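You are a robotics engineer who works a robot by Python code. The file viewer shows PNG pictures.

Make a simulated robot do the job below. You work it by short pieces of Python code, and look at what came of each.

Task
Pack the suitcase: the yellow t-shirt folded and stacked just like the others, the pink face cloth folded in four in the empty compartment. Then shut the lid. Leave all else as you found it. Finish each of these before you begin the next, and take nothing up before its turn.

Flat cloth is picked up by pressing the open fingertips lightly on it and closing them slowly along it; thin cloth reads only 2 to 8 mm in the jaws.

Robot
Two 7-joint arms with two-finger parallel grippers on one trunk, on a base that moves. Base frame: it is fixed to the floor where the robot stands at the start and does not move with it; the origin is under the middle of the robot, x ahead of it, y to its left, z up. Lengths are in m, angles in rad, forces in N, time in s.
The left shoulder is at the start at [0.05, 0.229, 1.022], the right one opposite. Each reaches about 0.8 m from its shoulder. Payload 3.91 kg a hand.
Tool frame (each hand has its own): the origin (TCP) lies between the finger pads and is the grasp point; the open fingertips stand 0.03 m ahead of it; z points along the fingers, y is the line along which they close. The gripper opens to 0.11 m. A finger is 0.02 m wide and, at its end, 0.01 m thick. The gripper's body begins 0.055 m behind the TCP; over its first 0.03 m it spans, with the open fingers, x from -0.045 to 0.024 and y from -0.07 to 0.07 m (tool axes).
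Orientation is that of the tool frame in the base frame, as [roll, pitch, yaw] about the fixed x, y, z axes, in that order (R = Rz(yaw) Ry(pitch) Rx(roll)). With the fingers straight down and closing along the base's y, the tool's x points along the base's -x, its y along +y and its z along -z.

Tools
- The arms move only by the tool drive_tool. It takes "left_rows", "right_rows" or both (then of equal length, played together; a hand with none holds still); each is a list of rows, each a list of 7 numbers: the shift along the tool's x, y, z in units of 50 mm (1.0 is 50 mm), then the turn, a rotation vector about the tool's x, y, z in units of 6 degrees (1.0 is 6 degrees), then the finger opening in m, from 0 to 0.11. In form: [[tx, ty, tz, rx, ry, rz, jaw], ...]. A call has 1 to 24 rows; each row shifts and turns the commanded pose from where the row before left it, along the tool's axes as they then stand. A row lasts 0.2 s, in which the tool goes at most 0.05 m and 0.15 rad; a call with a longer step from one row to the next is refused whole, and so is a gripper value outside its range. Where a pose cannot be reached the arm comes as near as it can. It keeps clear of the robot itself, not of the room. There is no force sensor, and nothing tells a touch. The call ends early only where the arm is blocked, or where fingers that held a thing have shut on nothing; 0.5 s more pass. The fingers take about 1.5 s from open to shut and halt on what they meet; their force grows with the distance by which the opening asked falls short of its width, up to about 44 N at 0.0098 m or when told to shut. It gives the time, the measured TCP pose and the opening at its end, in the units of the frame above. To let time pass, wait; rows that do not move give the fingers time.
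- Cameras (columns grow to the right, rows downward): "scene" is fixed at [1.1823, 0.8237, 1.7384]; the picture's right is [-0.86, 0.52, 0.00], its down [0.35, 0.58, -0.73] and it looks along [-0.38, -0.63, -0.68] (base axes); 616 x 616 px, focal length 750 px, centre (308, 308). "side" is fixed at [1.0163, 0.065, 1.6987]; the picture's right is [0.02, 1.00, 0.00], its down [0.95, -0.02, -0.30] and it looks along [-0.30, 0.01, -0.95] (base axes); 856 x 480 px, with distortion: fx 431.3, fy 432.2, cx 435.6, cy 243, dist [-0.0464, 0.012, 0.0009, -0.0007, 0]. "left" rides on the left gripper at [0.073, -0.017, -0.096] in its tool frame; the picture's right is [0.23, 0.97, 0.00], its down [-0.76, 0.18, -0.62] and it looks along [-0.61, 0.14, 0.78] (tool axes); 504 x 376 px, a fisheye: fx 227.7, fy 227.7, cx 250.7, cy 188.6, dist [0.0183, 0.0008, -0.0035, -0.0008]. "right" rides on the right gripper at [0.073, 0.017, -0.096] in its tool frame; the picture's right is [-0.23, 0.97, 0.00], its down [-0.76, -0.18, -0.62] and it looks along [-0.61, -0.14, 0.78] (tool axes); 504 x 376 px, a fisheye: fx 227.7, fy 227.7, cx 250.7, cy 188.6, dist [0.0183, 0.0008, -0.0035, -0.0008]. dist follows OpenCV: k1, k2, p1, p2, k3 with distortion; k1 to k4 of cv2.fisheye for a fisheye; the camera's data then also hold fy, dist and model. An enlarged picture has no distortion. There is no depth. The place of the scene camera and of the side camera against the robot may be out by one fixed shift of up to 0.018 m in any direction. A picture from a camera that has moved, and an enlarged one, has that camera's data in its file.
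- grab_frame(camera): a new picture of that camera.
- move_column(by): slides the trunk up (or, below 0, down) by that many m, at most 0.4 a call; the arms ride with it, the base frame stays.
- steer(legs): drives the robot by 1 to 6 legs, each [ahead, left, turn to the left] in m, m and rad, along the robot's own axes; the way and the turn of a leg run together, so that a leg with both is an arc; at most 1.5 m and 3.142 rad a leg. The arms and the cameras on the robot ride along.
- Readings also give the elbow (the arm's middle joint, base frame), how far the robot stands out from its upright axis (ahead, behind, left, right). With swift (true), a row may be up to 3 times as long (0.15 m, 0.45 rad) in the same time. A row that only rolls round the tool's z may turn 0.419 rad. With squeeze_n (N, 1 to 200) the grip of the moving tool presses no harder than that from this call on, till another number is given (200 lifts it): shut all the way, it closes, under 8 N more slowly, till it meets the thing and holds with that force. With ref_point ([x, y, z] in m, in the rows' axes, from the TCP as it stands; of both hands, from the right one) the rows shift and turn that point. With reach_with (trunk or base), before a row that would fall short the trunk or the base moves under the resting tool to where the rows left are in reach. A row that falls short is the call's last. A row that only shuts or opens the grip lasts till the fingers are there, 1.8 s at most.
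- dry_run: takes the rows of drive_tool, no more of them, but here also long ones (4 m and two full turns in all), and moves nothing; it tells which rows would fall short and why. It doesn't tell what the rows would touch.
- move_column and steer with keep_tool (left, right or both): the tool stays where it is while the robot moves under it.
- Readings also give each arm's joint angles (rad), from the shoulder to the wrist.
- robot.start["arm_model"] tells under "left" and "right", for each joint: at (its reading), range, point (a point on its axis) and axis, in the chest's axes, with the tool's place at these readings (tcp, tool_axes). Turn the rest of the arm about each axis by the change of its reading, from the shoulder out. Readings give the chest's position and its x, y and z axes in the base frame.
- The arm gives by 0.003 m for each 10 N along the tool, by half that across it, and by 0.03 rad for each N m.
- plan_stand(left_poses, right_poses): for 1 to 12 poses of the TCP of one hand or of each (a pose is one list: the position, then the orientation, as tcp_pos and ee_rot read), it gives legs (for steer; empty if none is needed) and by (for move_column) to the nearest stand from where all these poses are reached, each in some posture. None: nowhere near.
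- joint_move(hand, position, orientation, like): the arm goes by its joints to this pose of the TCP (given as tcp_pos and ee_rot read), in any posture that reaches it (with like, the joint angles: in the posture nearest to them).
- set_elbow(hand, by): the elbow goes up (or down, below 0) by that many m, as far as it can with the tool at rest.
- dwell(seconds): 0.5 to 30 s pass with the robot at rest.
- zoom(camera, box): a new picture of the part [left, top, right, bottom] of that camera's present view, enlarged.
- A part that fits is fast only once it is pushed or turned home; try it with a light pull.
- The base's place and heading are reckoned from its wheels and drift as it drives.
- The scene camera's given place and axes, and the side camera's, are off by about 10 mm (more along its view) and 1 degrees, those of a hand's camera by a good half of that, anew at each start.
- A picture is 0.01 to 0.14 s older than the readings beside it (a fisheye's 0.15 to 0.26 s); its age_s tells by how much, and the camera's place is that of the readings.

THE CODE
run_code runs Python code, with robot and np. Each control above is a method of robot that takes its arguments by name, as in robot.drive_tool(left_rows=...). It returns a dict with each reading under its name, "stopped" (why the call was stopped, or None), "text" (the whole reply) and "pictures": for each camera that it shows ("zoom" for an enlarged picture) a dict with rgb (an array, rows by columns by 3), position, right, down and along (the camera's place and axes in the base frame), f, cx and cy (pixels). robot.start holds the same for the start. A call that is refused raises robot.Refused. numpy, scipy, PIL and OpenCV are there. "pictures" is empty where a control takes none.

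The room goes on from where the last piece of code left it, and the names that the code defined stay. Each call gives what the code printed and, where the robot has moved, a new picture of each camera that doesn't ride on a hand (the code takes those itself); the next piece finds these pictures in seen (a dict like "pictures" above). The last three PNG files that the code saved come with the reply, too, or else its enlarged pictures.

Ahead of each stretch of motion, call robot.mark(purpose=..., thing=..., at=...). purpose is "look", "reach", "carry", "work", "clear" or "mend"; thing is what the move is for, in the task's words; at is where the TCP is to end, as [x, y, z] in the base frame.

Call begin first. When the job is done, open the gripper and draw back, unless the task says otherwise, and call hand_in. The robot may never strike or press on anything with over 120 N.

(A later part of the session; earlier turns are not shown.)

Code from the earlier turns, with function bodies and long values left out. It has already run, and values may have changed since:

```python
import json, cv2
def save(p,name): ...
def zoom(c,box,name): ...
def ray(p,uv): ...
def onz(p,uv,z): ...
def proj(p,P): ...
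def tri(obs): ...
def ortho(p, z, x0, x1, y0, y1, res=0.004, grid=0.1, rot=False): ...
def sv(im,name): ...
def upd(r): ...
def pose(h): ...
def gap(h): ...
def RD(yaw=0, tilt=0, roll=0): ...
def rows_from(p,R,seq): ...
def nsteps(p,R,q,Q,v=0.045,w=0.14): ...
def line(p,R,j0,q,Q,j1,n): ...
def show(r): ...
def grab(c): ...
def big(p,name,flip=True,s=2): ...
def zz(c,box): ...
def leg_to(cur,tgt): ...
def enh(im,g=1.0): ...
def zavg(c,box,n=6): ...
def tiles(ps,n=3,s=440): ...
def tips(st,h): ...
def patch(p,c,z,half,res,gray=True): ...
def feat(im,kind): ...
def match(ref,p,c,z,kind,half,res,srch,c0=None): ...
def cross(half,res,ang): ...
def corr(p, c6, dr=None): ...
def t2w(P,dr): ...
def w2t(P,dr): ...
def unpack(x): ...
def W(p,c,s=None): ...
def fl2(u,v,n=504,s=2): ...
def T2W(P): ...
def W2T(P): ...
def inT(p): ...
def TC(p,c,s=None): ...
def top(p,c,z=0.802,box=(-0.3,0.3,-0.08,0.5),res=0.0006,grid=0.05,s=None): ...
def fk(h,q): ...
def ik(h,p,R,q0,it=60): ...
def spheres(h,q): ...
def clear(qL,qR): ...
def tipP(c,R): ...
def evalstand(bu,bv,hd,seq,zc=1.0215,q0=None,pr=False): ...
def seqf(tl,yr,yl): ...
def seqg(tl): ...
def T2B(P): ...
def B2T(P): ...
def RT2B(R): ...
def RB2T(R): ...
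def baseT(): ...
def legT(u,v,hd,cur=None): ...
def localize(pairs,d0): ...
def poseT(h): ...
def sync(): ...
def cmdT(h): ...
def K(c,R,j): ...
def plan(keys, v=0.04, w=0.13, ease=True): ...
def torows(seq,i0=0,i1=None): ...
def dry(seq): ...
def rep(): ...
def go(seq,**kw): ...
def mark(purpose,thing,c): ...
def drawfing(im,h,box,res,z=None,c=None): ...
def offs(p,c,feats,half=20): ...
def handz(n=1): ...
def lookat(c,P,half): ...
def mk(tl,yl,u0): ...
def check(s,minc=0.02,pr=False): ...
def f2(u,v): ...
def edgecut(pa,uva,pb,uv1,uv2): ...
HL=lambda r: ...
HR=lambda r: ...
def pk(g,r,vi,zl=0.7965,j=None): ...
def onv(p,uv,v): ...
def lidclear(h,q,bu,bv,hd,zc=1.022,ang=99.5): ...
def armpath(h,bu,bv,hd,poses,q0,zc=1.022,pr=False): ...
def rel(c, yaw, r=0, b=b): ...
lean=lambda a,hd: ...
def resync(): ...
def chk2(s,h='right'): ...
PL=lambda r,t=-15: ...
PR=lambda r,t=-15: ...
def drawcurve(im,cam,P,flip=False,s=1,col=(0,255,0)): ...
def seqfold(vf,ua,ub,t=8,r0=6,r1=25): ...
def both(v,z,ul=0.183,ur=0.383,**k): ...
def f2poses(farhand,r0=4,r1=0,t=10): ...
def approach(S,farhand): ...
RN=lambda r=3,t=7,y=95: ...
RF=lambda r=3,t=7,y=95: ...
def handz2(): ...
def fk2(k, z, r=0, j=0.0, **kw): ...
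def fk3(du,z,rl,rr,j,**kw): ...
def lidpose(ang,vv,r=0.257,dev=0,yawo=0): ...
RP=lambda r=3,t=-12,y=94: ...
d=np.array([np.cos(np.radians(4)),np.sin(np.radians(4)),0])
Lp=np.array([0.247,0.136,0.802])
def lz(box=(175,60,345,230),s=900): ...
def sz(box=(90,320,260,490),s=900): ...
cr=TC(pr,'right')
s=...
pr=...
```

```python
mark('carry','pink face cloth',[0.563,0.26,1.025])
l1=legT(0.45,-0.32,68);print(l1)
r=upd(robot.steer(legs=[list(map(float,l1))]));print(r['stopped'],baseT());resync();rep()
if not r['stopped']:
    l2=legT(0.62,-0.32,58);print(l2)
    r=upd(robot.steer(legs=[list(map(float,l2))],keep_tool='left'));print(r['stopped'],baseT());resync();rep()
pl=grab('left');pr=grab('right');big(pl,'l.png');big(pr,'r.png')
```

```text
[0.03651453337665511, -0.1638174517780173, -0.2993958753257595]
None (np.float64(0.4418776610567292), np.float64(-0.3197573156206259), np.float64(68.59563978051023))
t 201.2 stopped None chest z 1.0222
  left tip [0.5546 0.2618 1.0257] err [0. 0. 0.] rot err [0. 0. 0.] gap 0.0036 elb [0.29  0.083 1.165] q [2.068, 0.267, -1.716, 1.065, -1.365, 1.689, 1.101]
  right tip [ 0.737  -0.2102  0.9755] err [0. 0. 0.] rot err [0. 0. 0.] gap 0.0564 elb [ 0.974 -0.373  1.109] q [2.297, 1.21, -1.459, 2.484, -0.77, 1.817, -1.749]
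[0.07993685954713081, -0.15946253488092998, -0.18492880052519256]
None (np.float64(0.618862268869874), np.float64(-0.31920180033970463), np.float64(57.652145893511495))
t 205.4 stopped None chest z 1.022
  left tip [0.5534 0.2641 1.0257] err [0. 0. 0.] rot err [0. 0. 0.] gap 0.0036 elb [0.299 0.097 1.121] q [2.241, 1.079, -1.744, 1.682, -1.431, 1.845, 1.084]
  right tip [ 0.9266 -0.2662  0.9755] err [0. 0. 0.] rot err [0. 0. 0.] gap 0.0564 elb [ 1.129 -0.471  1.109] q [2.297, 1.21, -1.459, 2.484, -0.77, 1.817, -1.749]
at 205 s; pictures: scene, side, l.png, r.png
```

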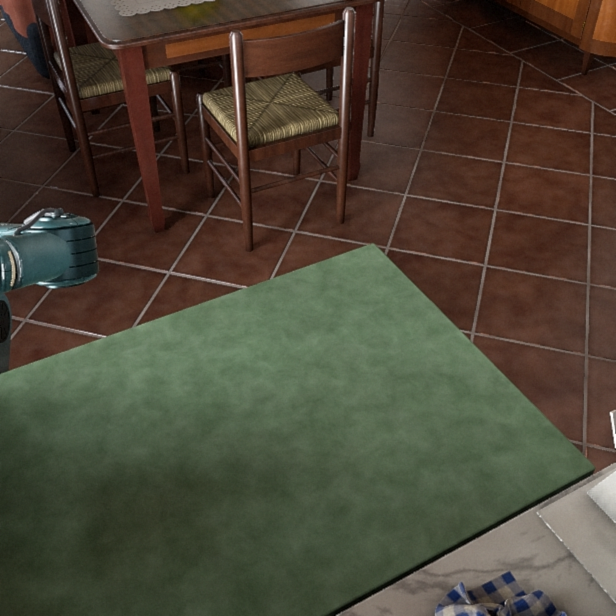

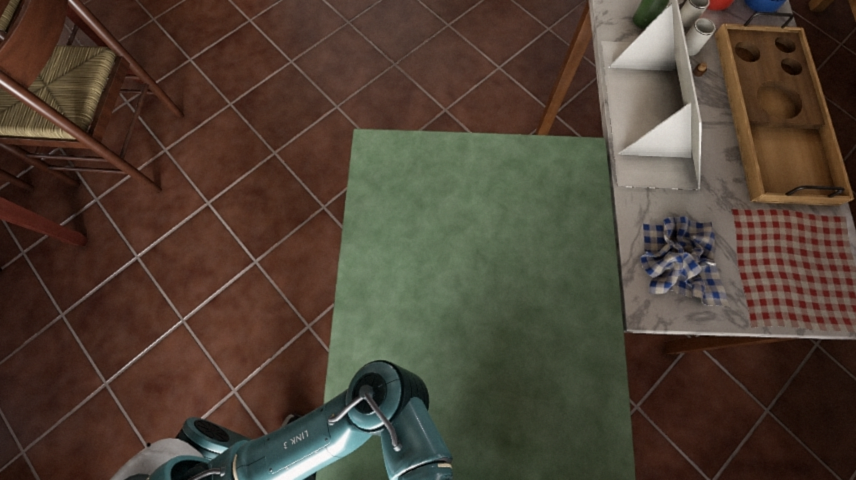

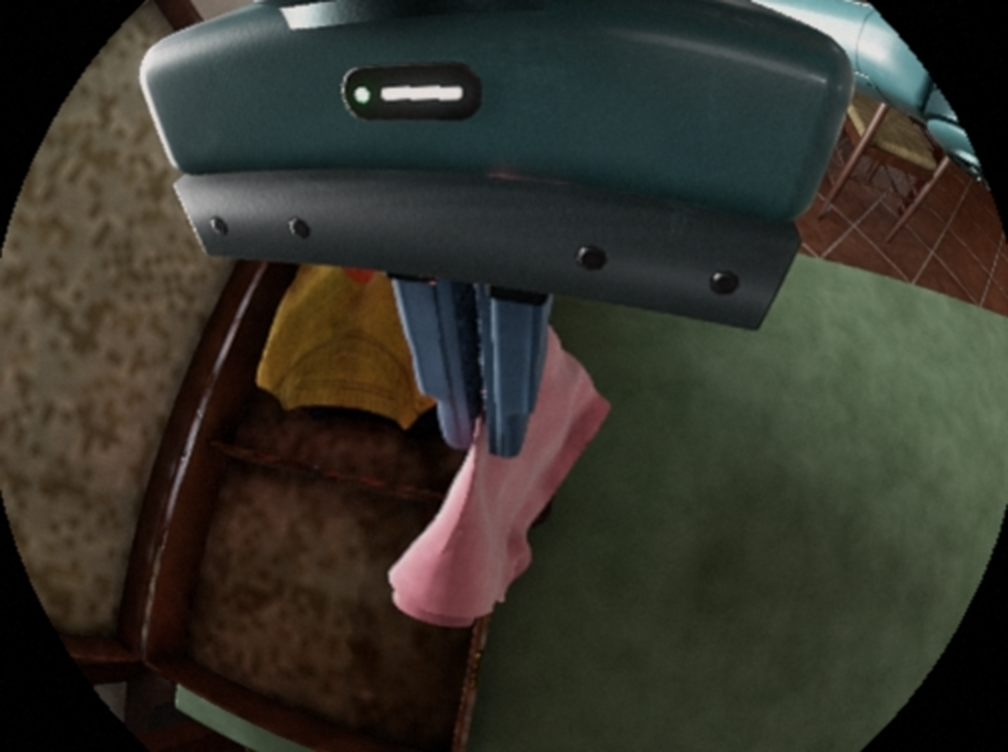

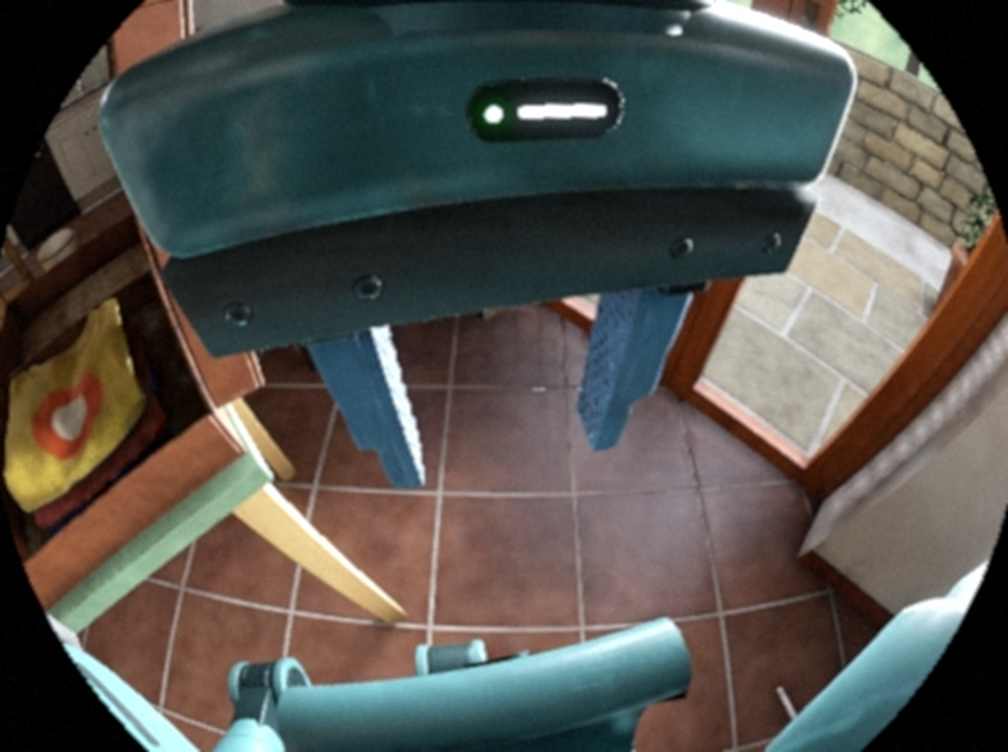

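```python
box=(0.48,0.90,0.12,0.54);res=0.0005
def br(im,g=0.6): return (255*(im/255.)**g).astype(np.uint8)
a=top(pl,'left',0.861,box,res,0.05);b_=top(pl,'left',0.805,box,res,0.05)
sv(br(np.hstack([a,b_])),'a.png')
cl=TC(pl,'left');cr=TC(pr,'right')
for uv,zq in[((178,686),0.7985),((178,706),0.7985)]: print('table corner',onz(cl,f2(*uv),zq).round(3))
print('near corner',onz(cr,f2(268,470),0.7985).round(3),onz(cr,f2(252,453),0.7985).round(3))
print(np.degrees(poseT('left')[1].as_euler('zyx')))
```

```text
table corner [[0.842 0.519 0.798]]
table corner [[0.84  0.542 0.798]]
near corner [[ 0.841 -0.082  0.798]] [[ 0.836 -0.057  0.798]]
[ -87.0767    0.6363 -166.0337]
at 205 s; pictures: a.png
```

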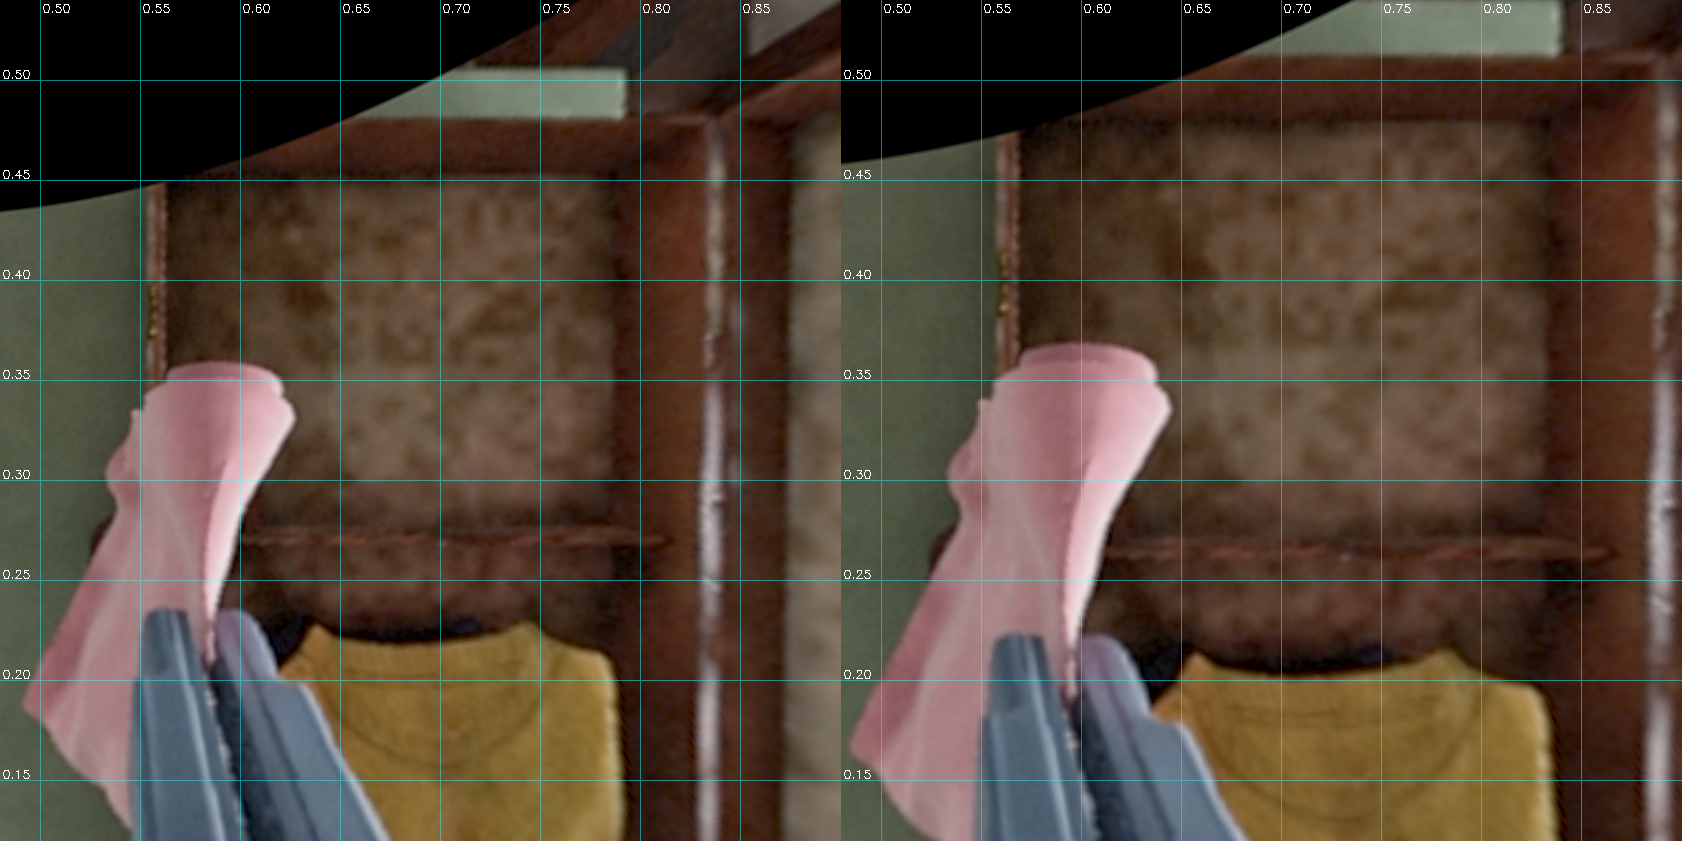

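```python
keys=[dict(left=K([0.60,0.335,1.02],RP(0,-14,93),0),n=3),dict(left=K([0.628,0.37,0.99],RP(0,-14,98),0),n=2),dict(left=K([0.634,0.374,0.945],RP(0,-14,100),0),n=3)]
rest=[dict(left=K([0.648,0.374,0.921],RP(1,-14,100),0),n=2),dict(left=K([0.688,0.374,0.894],RP(3,-14,97),0),n=3),dict(left=K([0.727,0.374,0.858],RP(4,-13,93),0),n=3),dict(left=K([0.752,0.374,0.827],RP(5,-12,90),0),n=3)]
chk2(plan(keys+rest),'left')
s=plan(keys)
if check(s):
    mark('carry','pink face cloth',[0.752,0.374,0.827]);go(s)
    pl=grab('left');big(pl,'l.png')
    sv(br(top(pl,'left',0.82,(0.52,0.86,0.22,0.52),0.0004,0.05)),'a.png')
```

```text
err, lid clear, q4, q7, q6 [ 0.     -0.0022  0.7839  1.1617  1.8134]
19 rows; model err/arm clear/body clear/q4 [0.     0.338  0.0719 0.7839] every row is in reach
8 rows; model err/arm clear/body clear/q4 [0.     0.338  0.0719 1.1235] every row is in reach
t 207.9 stopped None chest z 1.0224
  left tip [0.634  0.3739 0.945 ] err [-0.  -0.1 -0. ] rot err [-0.1  0.  -0.3] gap 0.0036 elb [0.408 0.14  1.113] q [1.972, 0.738, -1.826, 1.169, -1.529, 1.604, 1.126]
  right tip [ 0.9267 -0.2661  0.9755] err [ 0.1  0.  -0. ] rot err [0.1 0.1 0. ] gap 0.0564 elb [ 1.129 -0.471  1.109] q [2.295, 1.21, -1.459, 2.485, -0.771, 1.817, -1.749]
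at 208 s; pictures: scene, side, l.png, a.png
```

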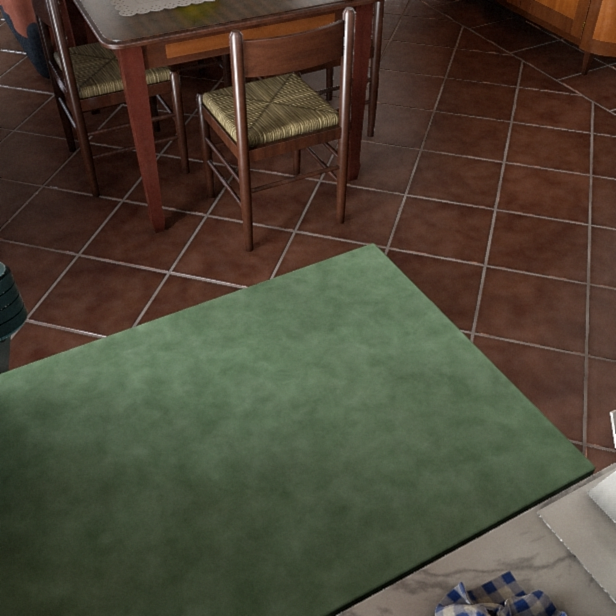

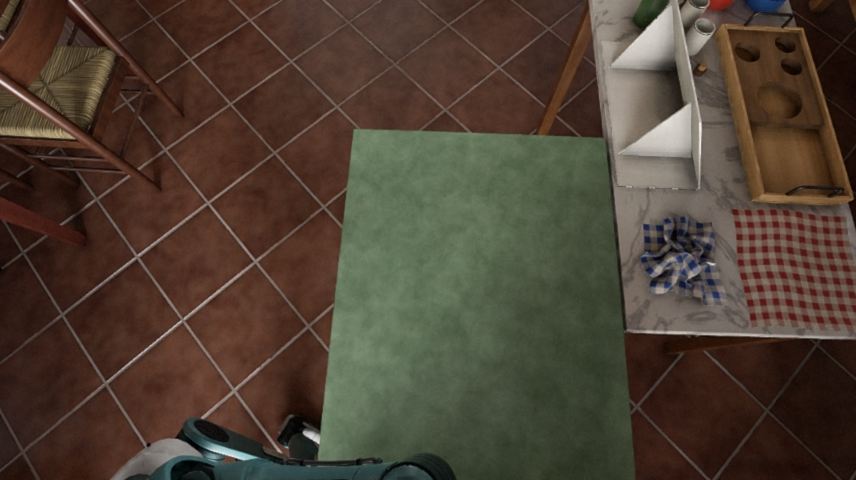

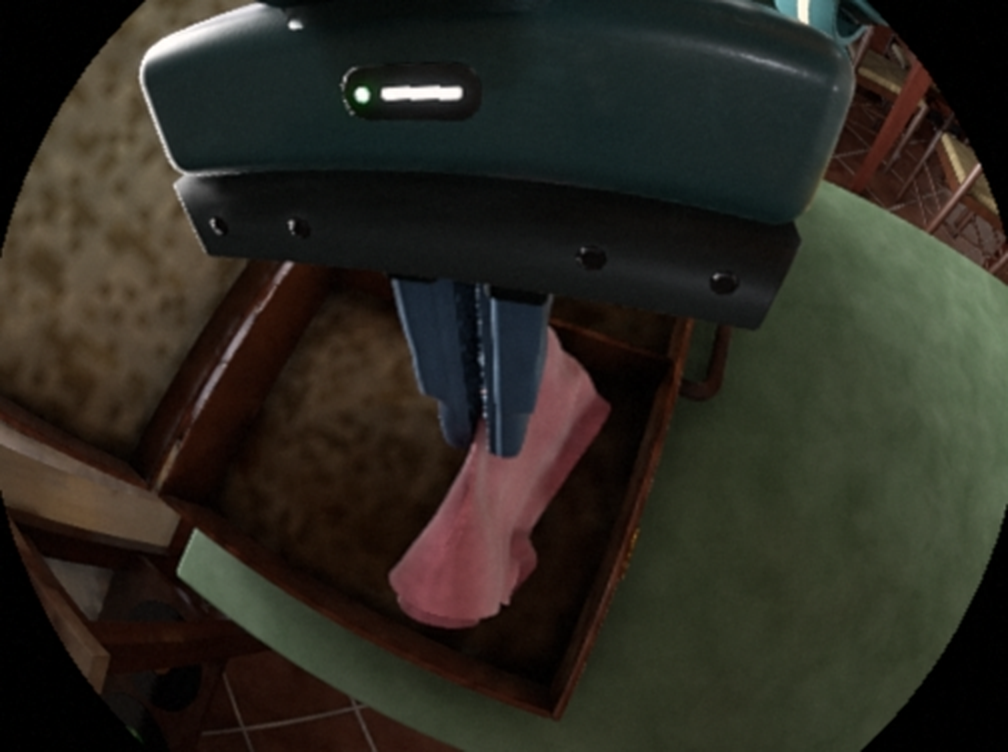

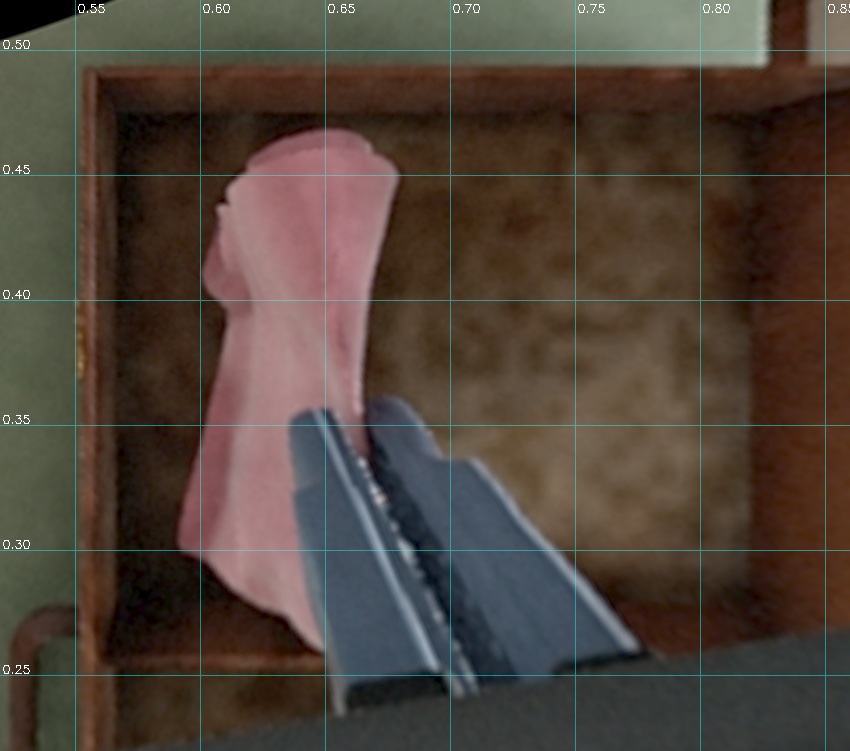

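```python
s=plan(rest)
if check(s):
    go(s)
    pl=grab('left');big(pl,'l.png')
    z2=zz('left',[90,30,350,260]);sv(br(cv2.resize(np.asarray(z2['rgb'])[::-1,::-1].astype(np.uint8),(1000,1000),interpolation=cv2.INTER_CUBIC),0.75),'b.png')
    sv(br(top(pl,'left',0.812,(0.52,0.86,0.22,0.52),0.0004,0.05)),'a.png')
```

```text
11 rows; model err/arm clear/body clear/q4 [0.0002 0.338  0.0719 0.7847] every row is in reach
t 211.5 stopped None chest z 1.0224
  left tip [0.7525 0.3737 0.8268] err [ 0.5 -0.3 -0.2] rot err [-0.   0.1 -0. ] gap 0.0036 elb [0.535 0.143 1.056] q [1.702, 0.351, -1.836, 0.784, -1.552, 1.463, 1.0]
  right tip [ 0.9268 -0.2659  0.9754] err [ 0.3  0.2 -0.1] rot err [0. 0. 0.] gap 0.0564 elb [ 1.129 -0.471  1.109] q [2.297, 1.21, -1.459, 2.485, -0.771, 1.817, -1.749]
at 211 s; pictures: scene, side, l.png, b.png, a.png
```

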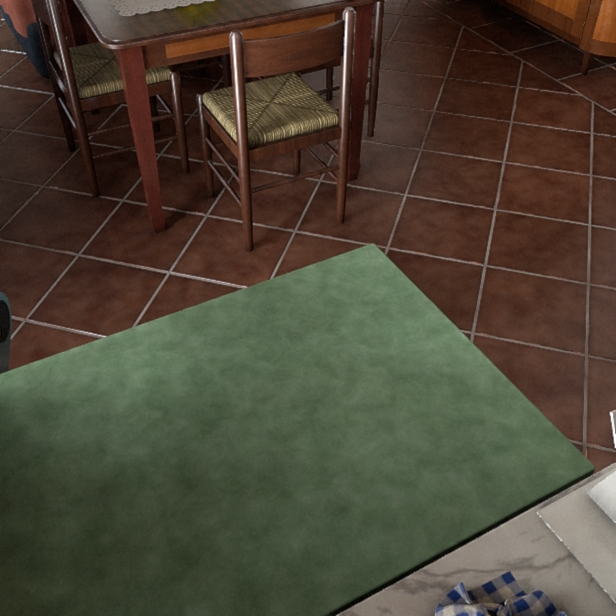

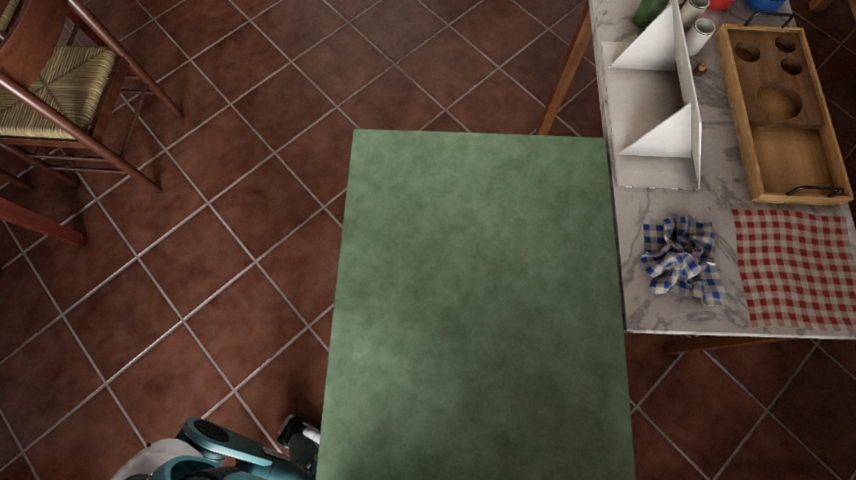

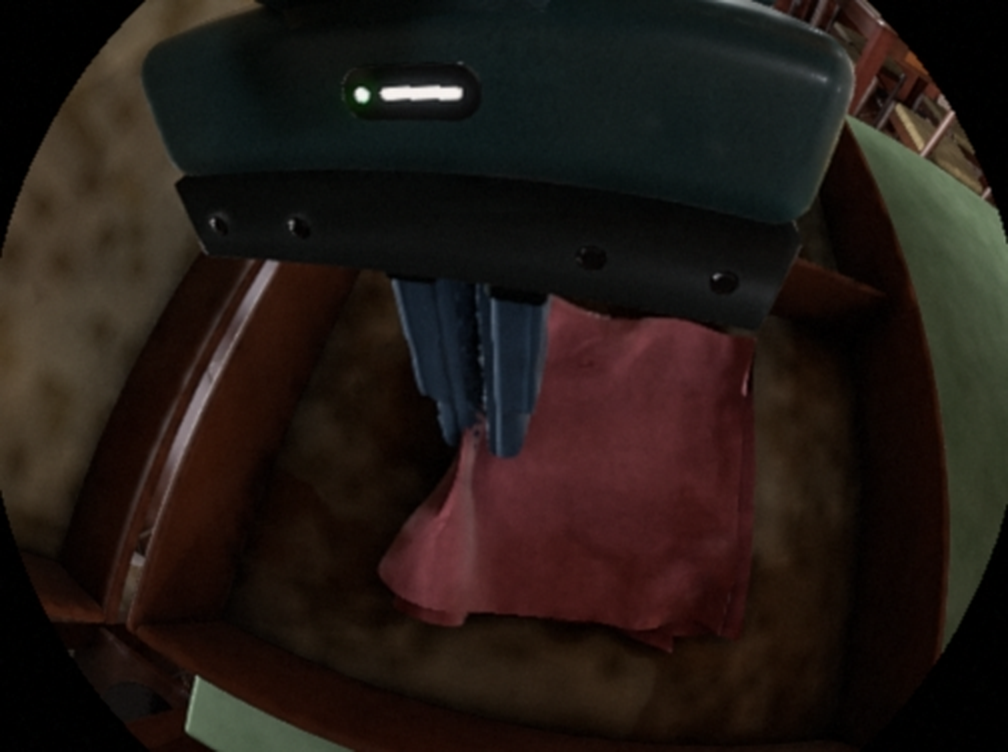

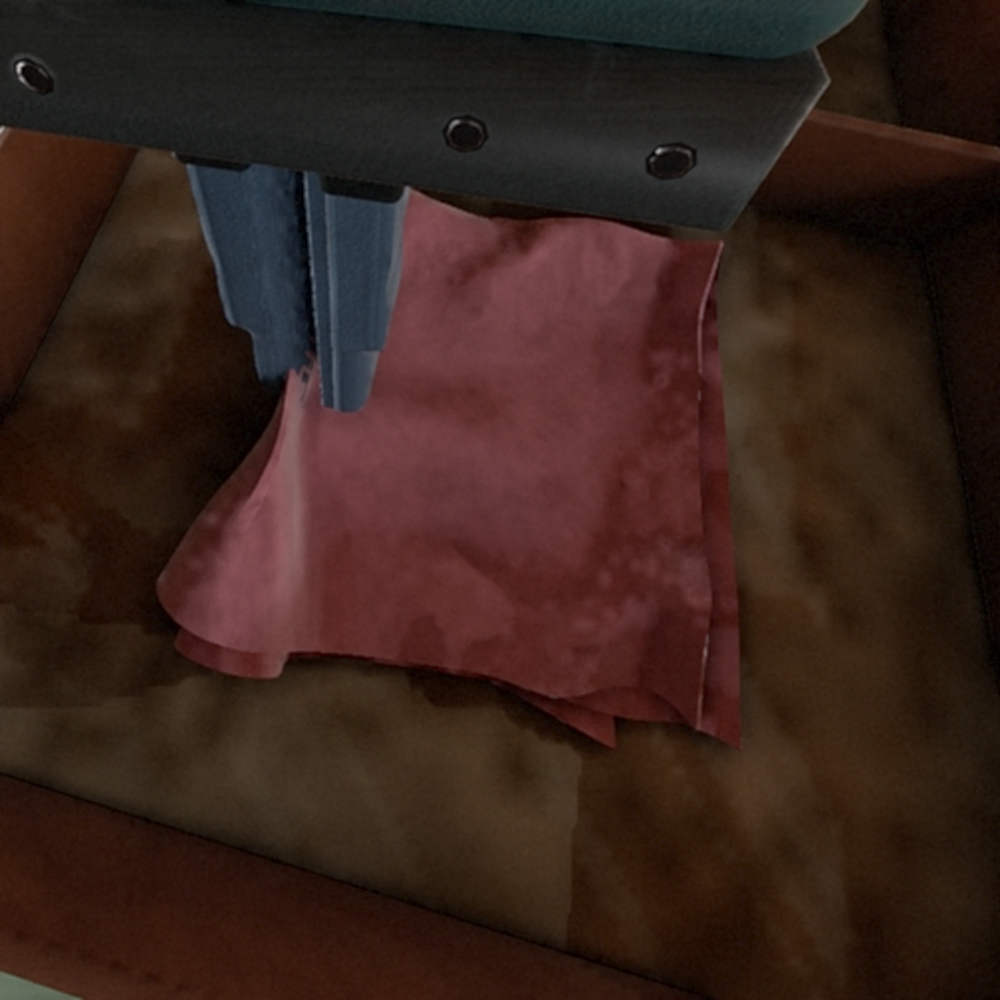

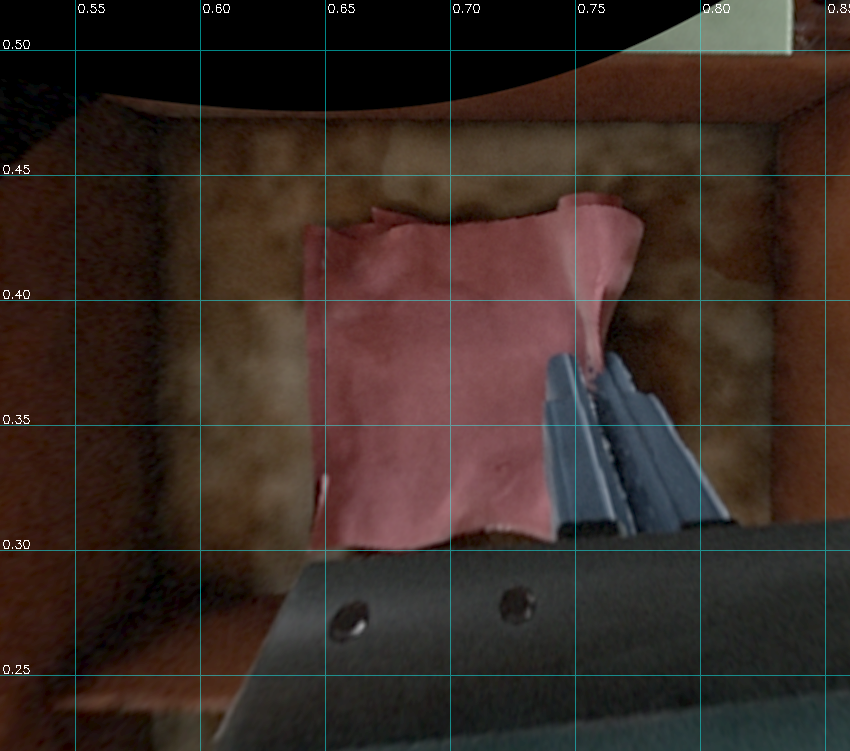

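```python
s=plan([dict(left=K([0.757,0.373,0.821],RP(6,-12,90),0),n=1)])
s2=plan([dict(left=K([0.757,0.373,0.821],RP(6,-12,90),0),n=1),dict(left=K([0.765,0.373,0.822],RP(6,-12,90),0.036),n=3),dict(left=K([0.764,0.371,0.85],RP(3,-12,90),0.044),n=2),dict(left=K([0.715,0.362,0.885],RP(-4,-12,90),0.06),n=3)])
if check(s2):
    mark('clear','pink face cloth',[0.715,0.362,0.885]);go(s2)
    pl=grab('left');big(pl,'l.png')
    z2=zz('left',[130,30,380,260]);sv(br(cv2.resize(np.asarray(z2['rgb'])[::-1,::-1].astype(np.uint8),(1000,1000),interpolation=cv2.INTER_CUBIC),0.75),'b.png')
    sv(br(top(z2,'left',0.808,(0.56,0.84,0.25,0.49),0.0003,0.02)),'a.png')
```

```text
9 rows; model err/arm clear/body clear/q4 [0.0002 0.338  0.0719 0.692 ] every row is in reach
t 213.7 stopped None chest z 1.0224
  left tip [0.7154 0.361  0.8854] err [ 0.4 -1.   0.4] rot err [ 0.2 -0.2  0. ] gap 0.0597 elb [0.448 0.15  1.083] q [1.819, 0.627, -1.765, 1.134, -1.518, 1.445, 1.056]
  right tip [ 0.9269 -0.266   0.9754] err [ 0.3  0.1 -0.1] rot err [0.1 0.1 0. ] gap 0.0564 elb [ 1.129 -0.471  1.109] q [2.295, 1.21, -1.459, 2.485, -0.771, 1.817, -1.751]
at 214 s; pictures: scene, side, l.png, b.png, a.png
```

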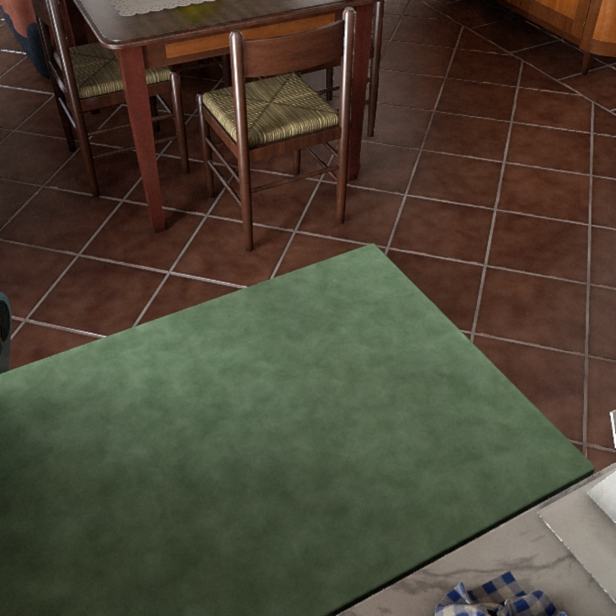

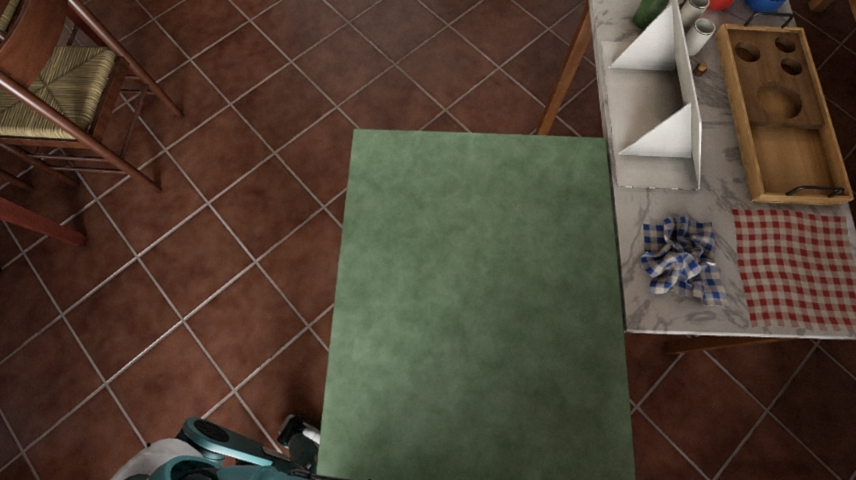

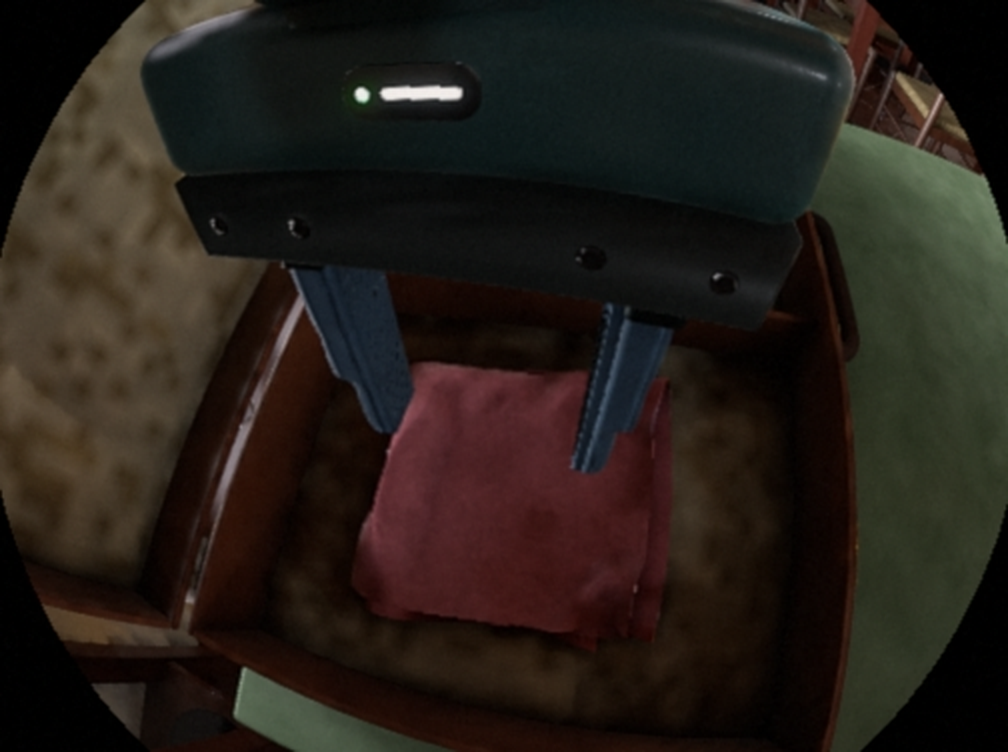

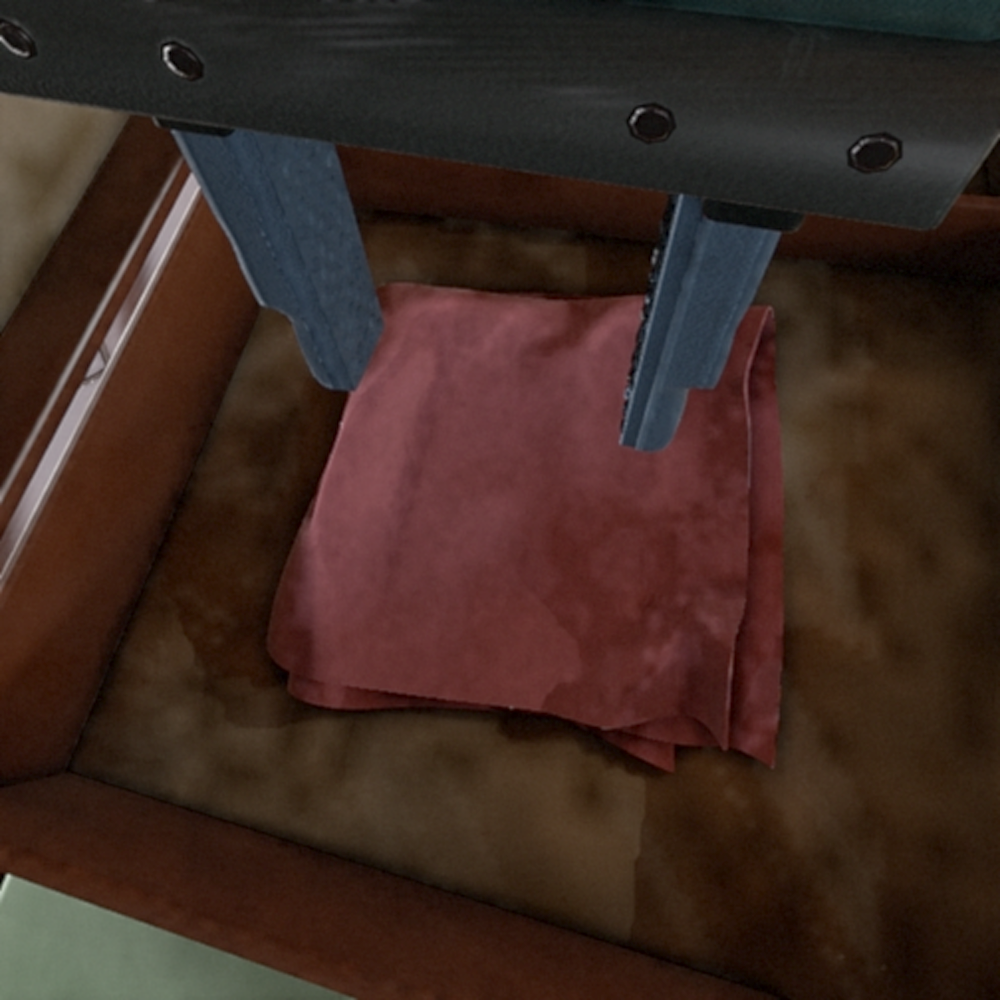

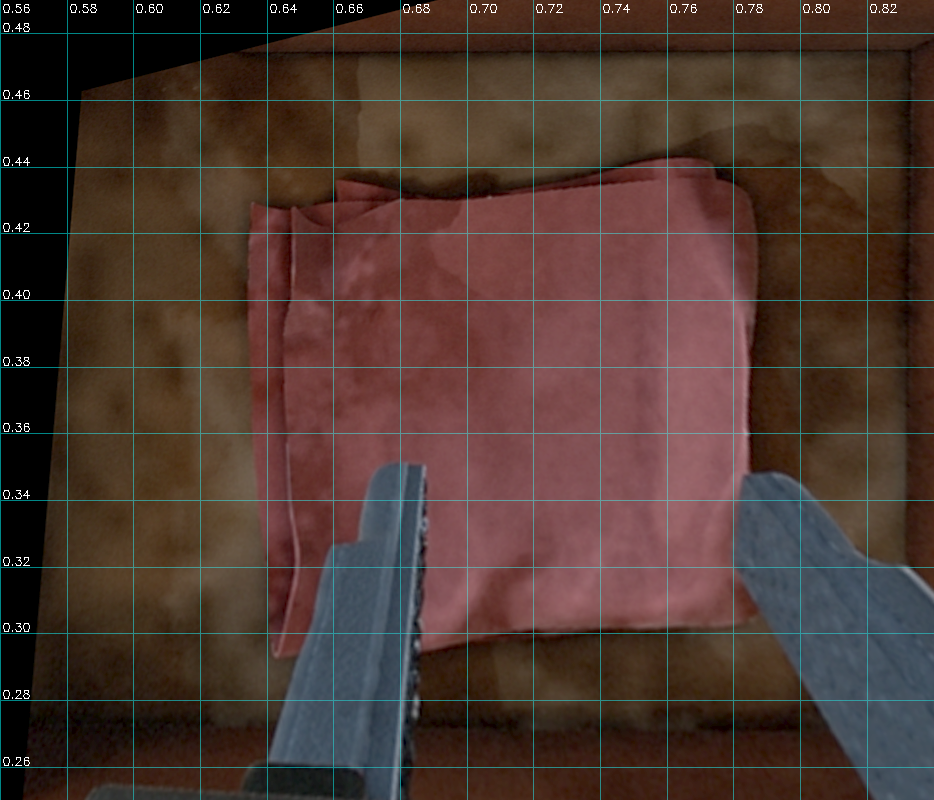

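```python
RS=RP(-8,-5,92)
s=plan([dict(left=K([0.672,0.358,0.85],RS,0.07),n=2),dict(left=K([0.662,0.358,0.822],RS,0.07),n=2),dict(left=K([0.662,0.358,0.8115],RS,0.07),n=2)])
if check(s):
    mark('work','pink face cloth',[0.688,0.359,0.812]);go(s)
    def lshot(zq=0.808):
        z2=zz('left',[120,20,380,280]);a=cv2.resize(np.asarray(z2['rgb'])[::-1,::-1].astype(np.uint8),(900,900),interpolation=cv2.INTER_CUBIC)
        box=(0.58,0.82,0.24,0.48);b_=drawfing(top(z2,'left',zq,box,0.24/900,0.02),'left',box,0.24/900)
        sv(br(np.hstack([a,cv2.resize(b_,(900,900))]),0.7),'a.png')
    lshot()
```

```text
6 rows; model err/arm clear/body clear/q4 [0.0002 0.338  0.0719 1.1582] every row is in reach
t 215.2 stopped None chest z 1.0224
  left tip [0.6623 0.3577 0.8116] err [ 0.3 -0.3  0.1] rot err [ 0.2  0.  -0.3] gap 0.0696 elb [0.398 0.151 1.045] q [1.684, 0.801, -1.747, 1.215, -1.464, 1.344, 0.99]
  right tip [ 0.9267 -0.266   0.9755] err [0.2 0.1 0. ] rot err [0. 0. 0.] gap 0.0564 elb [ 1.129 -0.471  1.109] q [2.297, 1.21, -1.459, 2.485, -0.771, 1.817, -1.749]
at 215 s; pictures: scene, side, a.png
```

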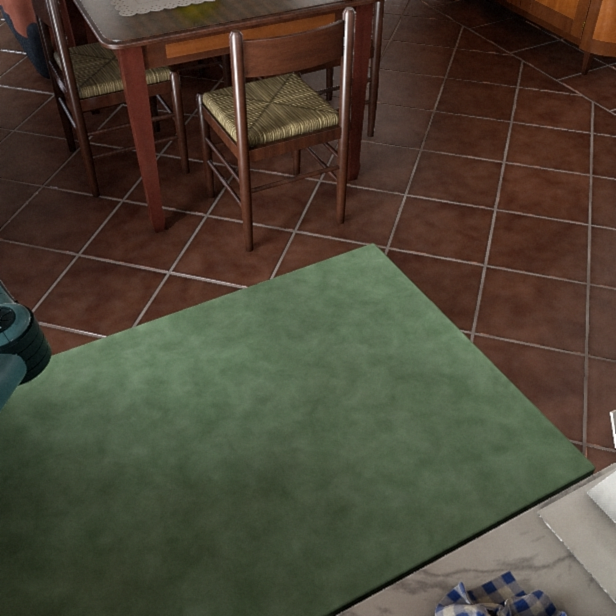

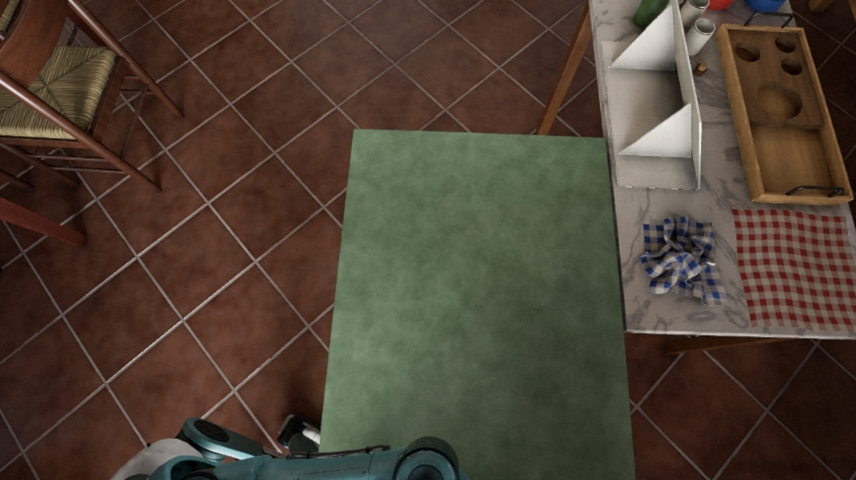

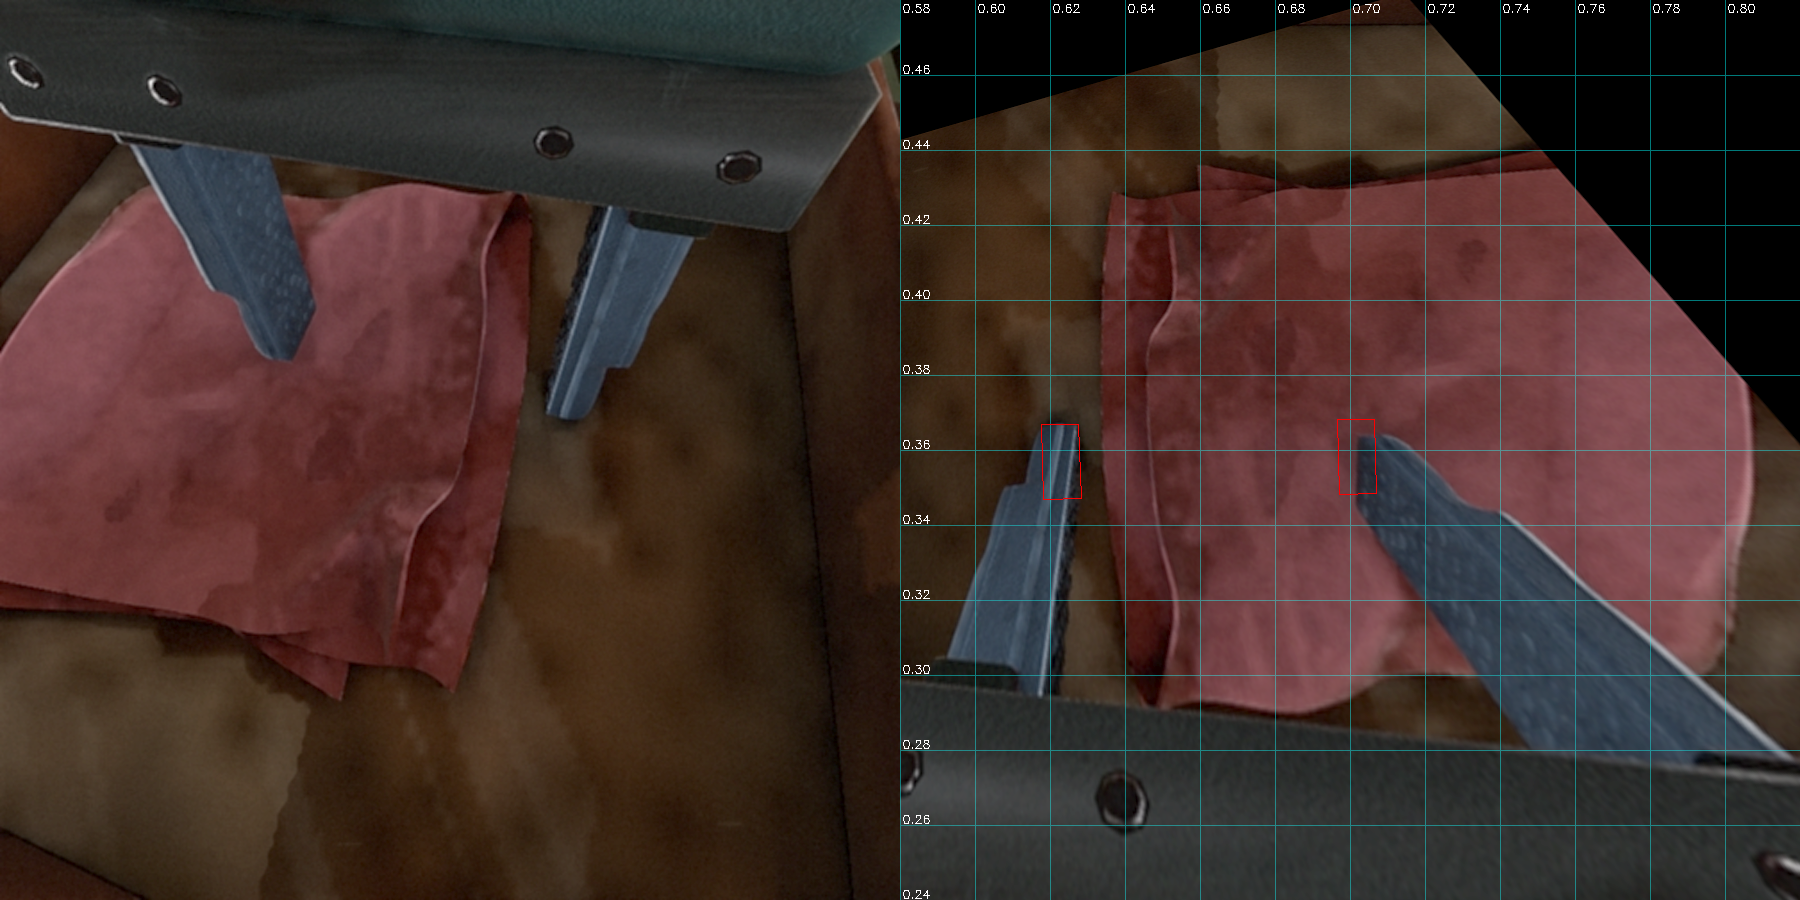

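```python
s=plan([dict(left=K([0.668,0.358,0.8107],RS,0.07),n=1),dict(left=K([0.685,0.3585,0.8107],RS,0.07),n=4)])
go(s);lshot()
```

```text
t 216.4 stopped None chest z 1.023
  left tip [0.6837 0.3582 0.8113] err [-1.3 -0.3  0.6] rot err [ 0.1  0.4 -0.3] gap 0.0699 elb [0.419 0.153 1.049] q [1.695, 0.73, -1.782, 1.154, -1.438, 1.333, 0.997]
  right tip [ 0.9267 -0.2662  0.9756] err [ 0.1 -0.   0.1] rot err [ 0.1 -0.1  0. ] gap 0.0564 elb [ 1.129 -0.471  1.11 ] q [2.295, 1.21, -1.459, 2.485, -0.773, 1.815, -1.749]
at 216 s; pictures: scene, side, a.png
```

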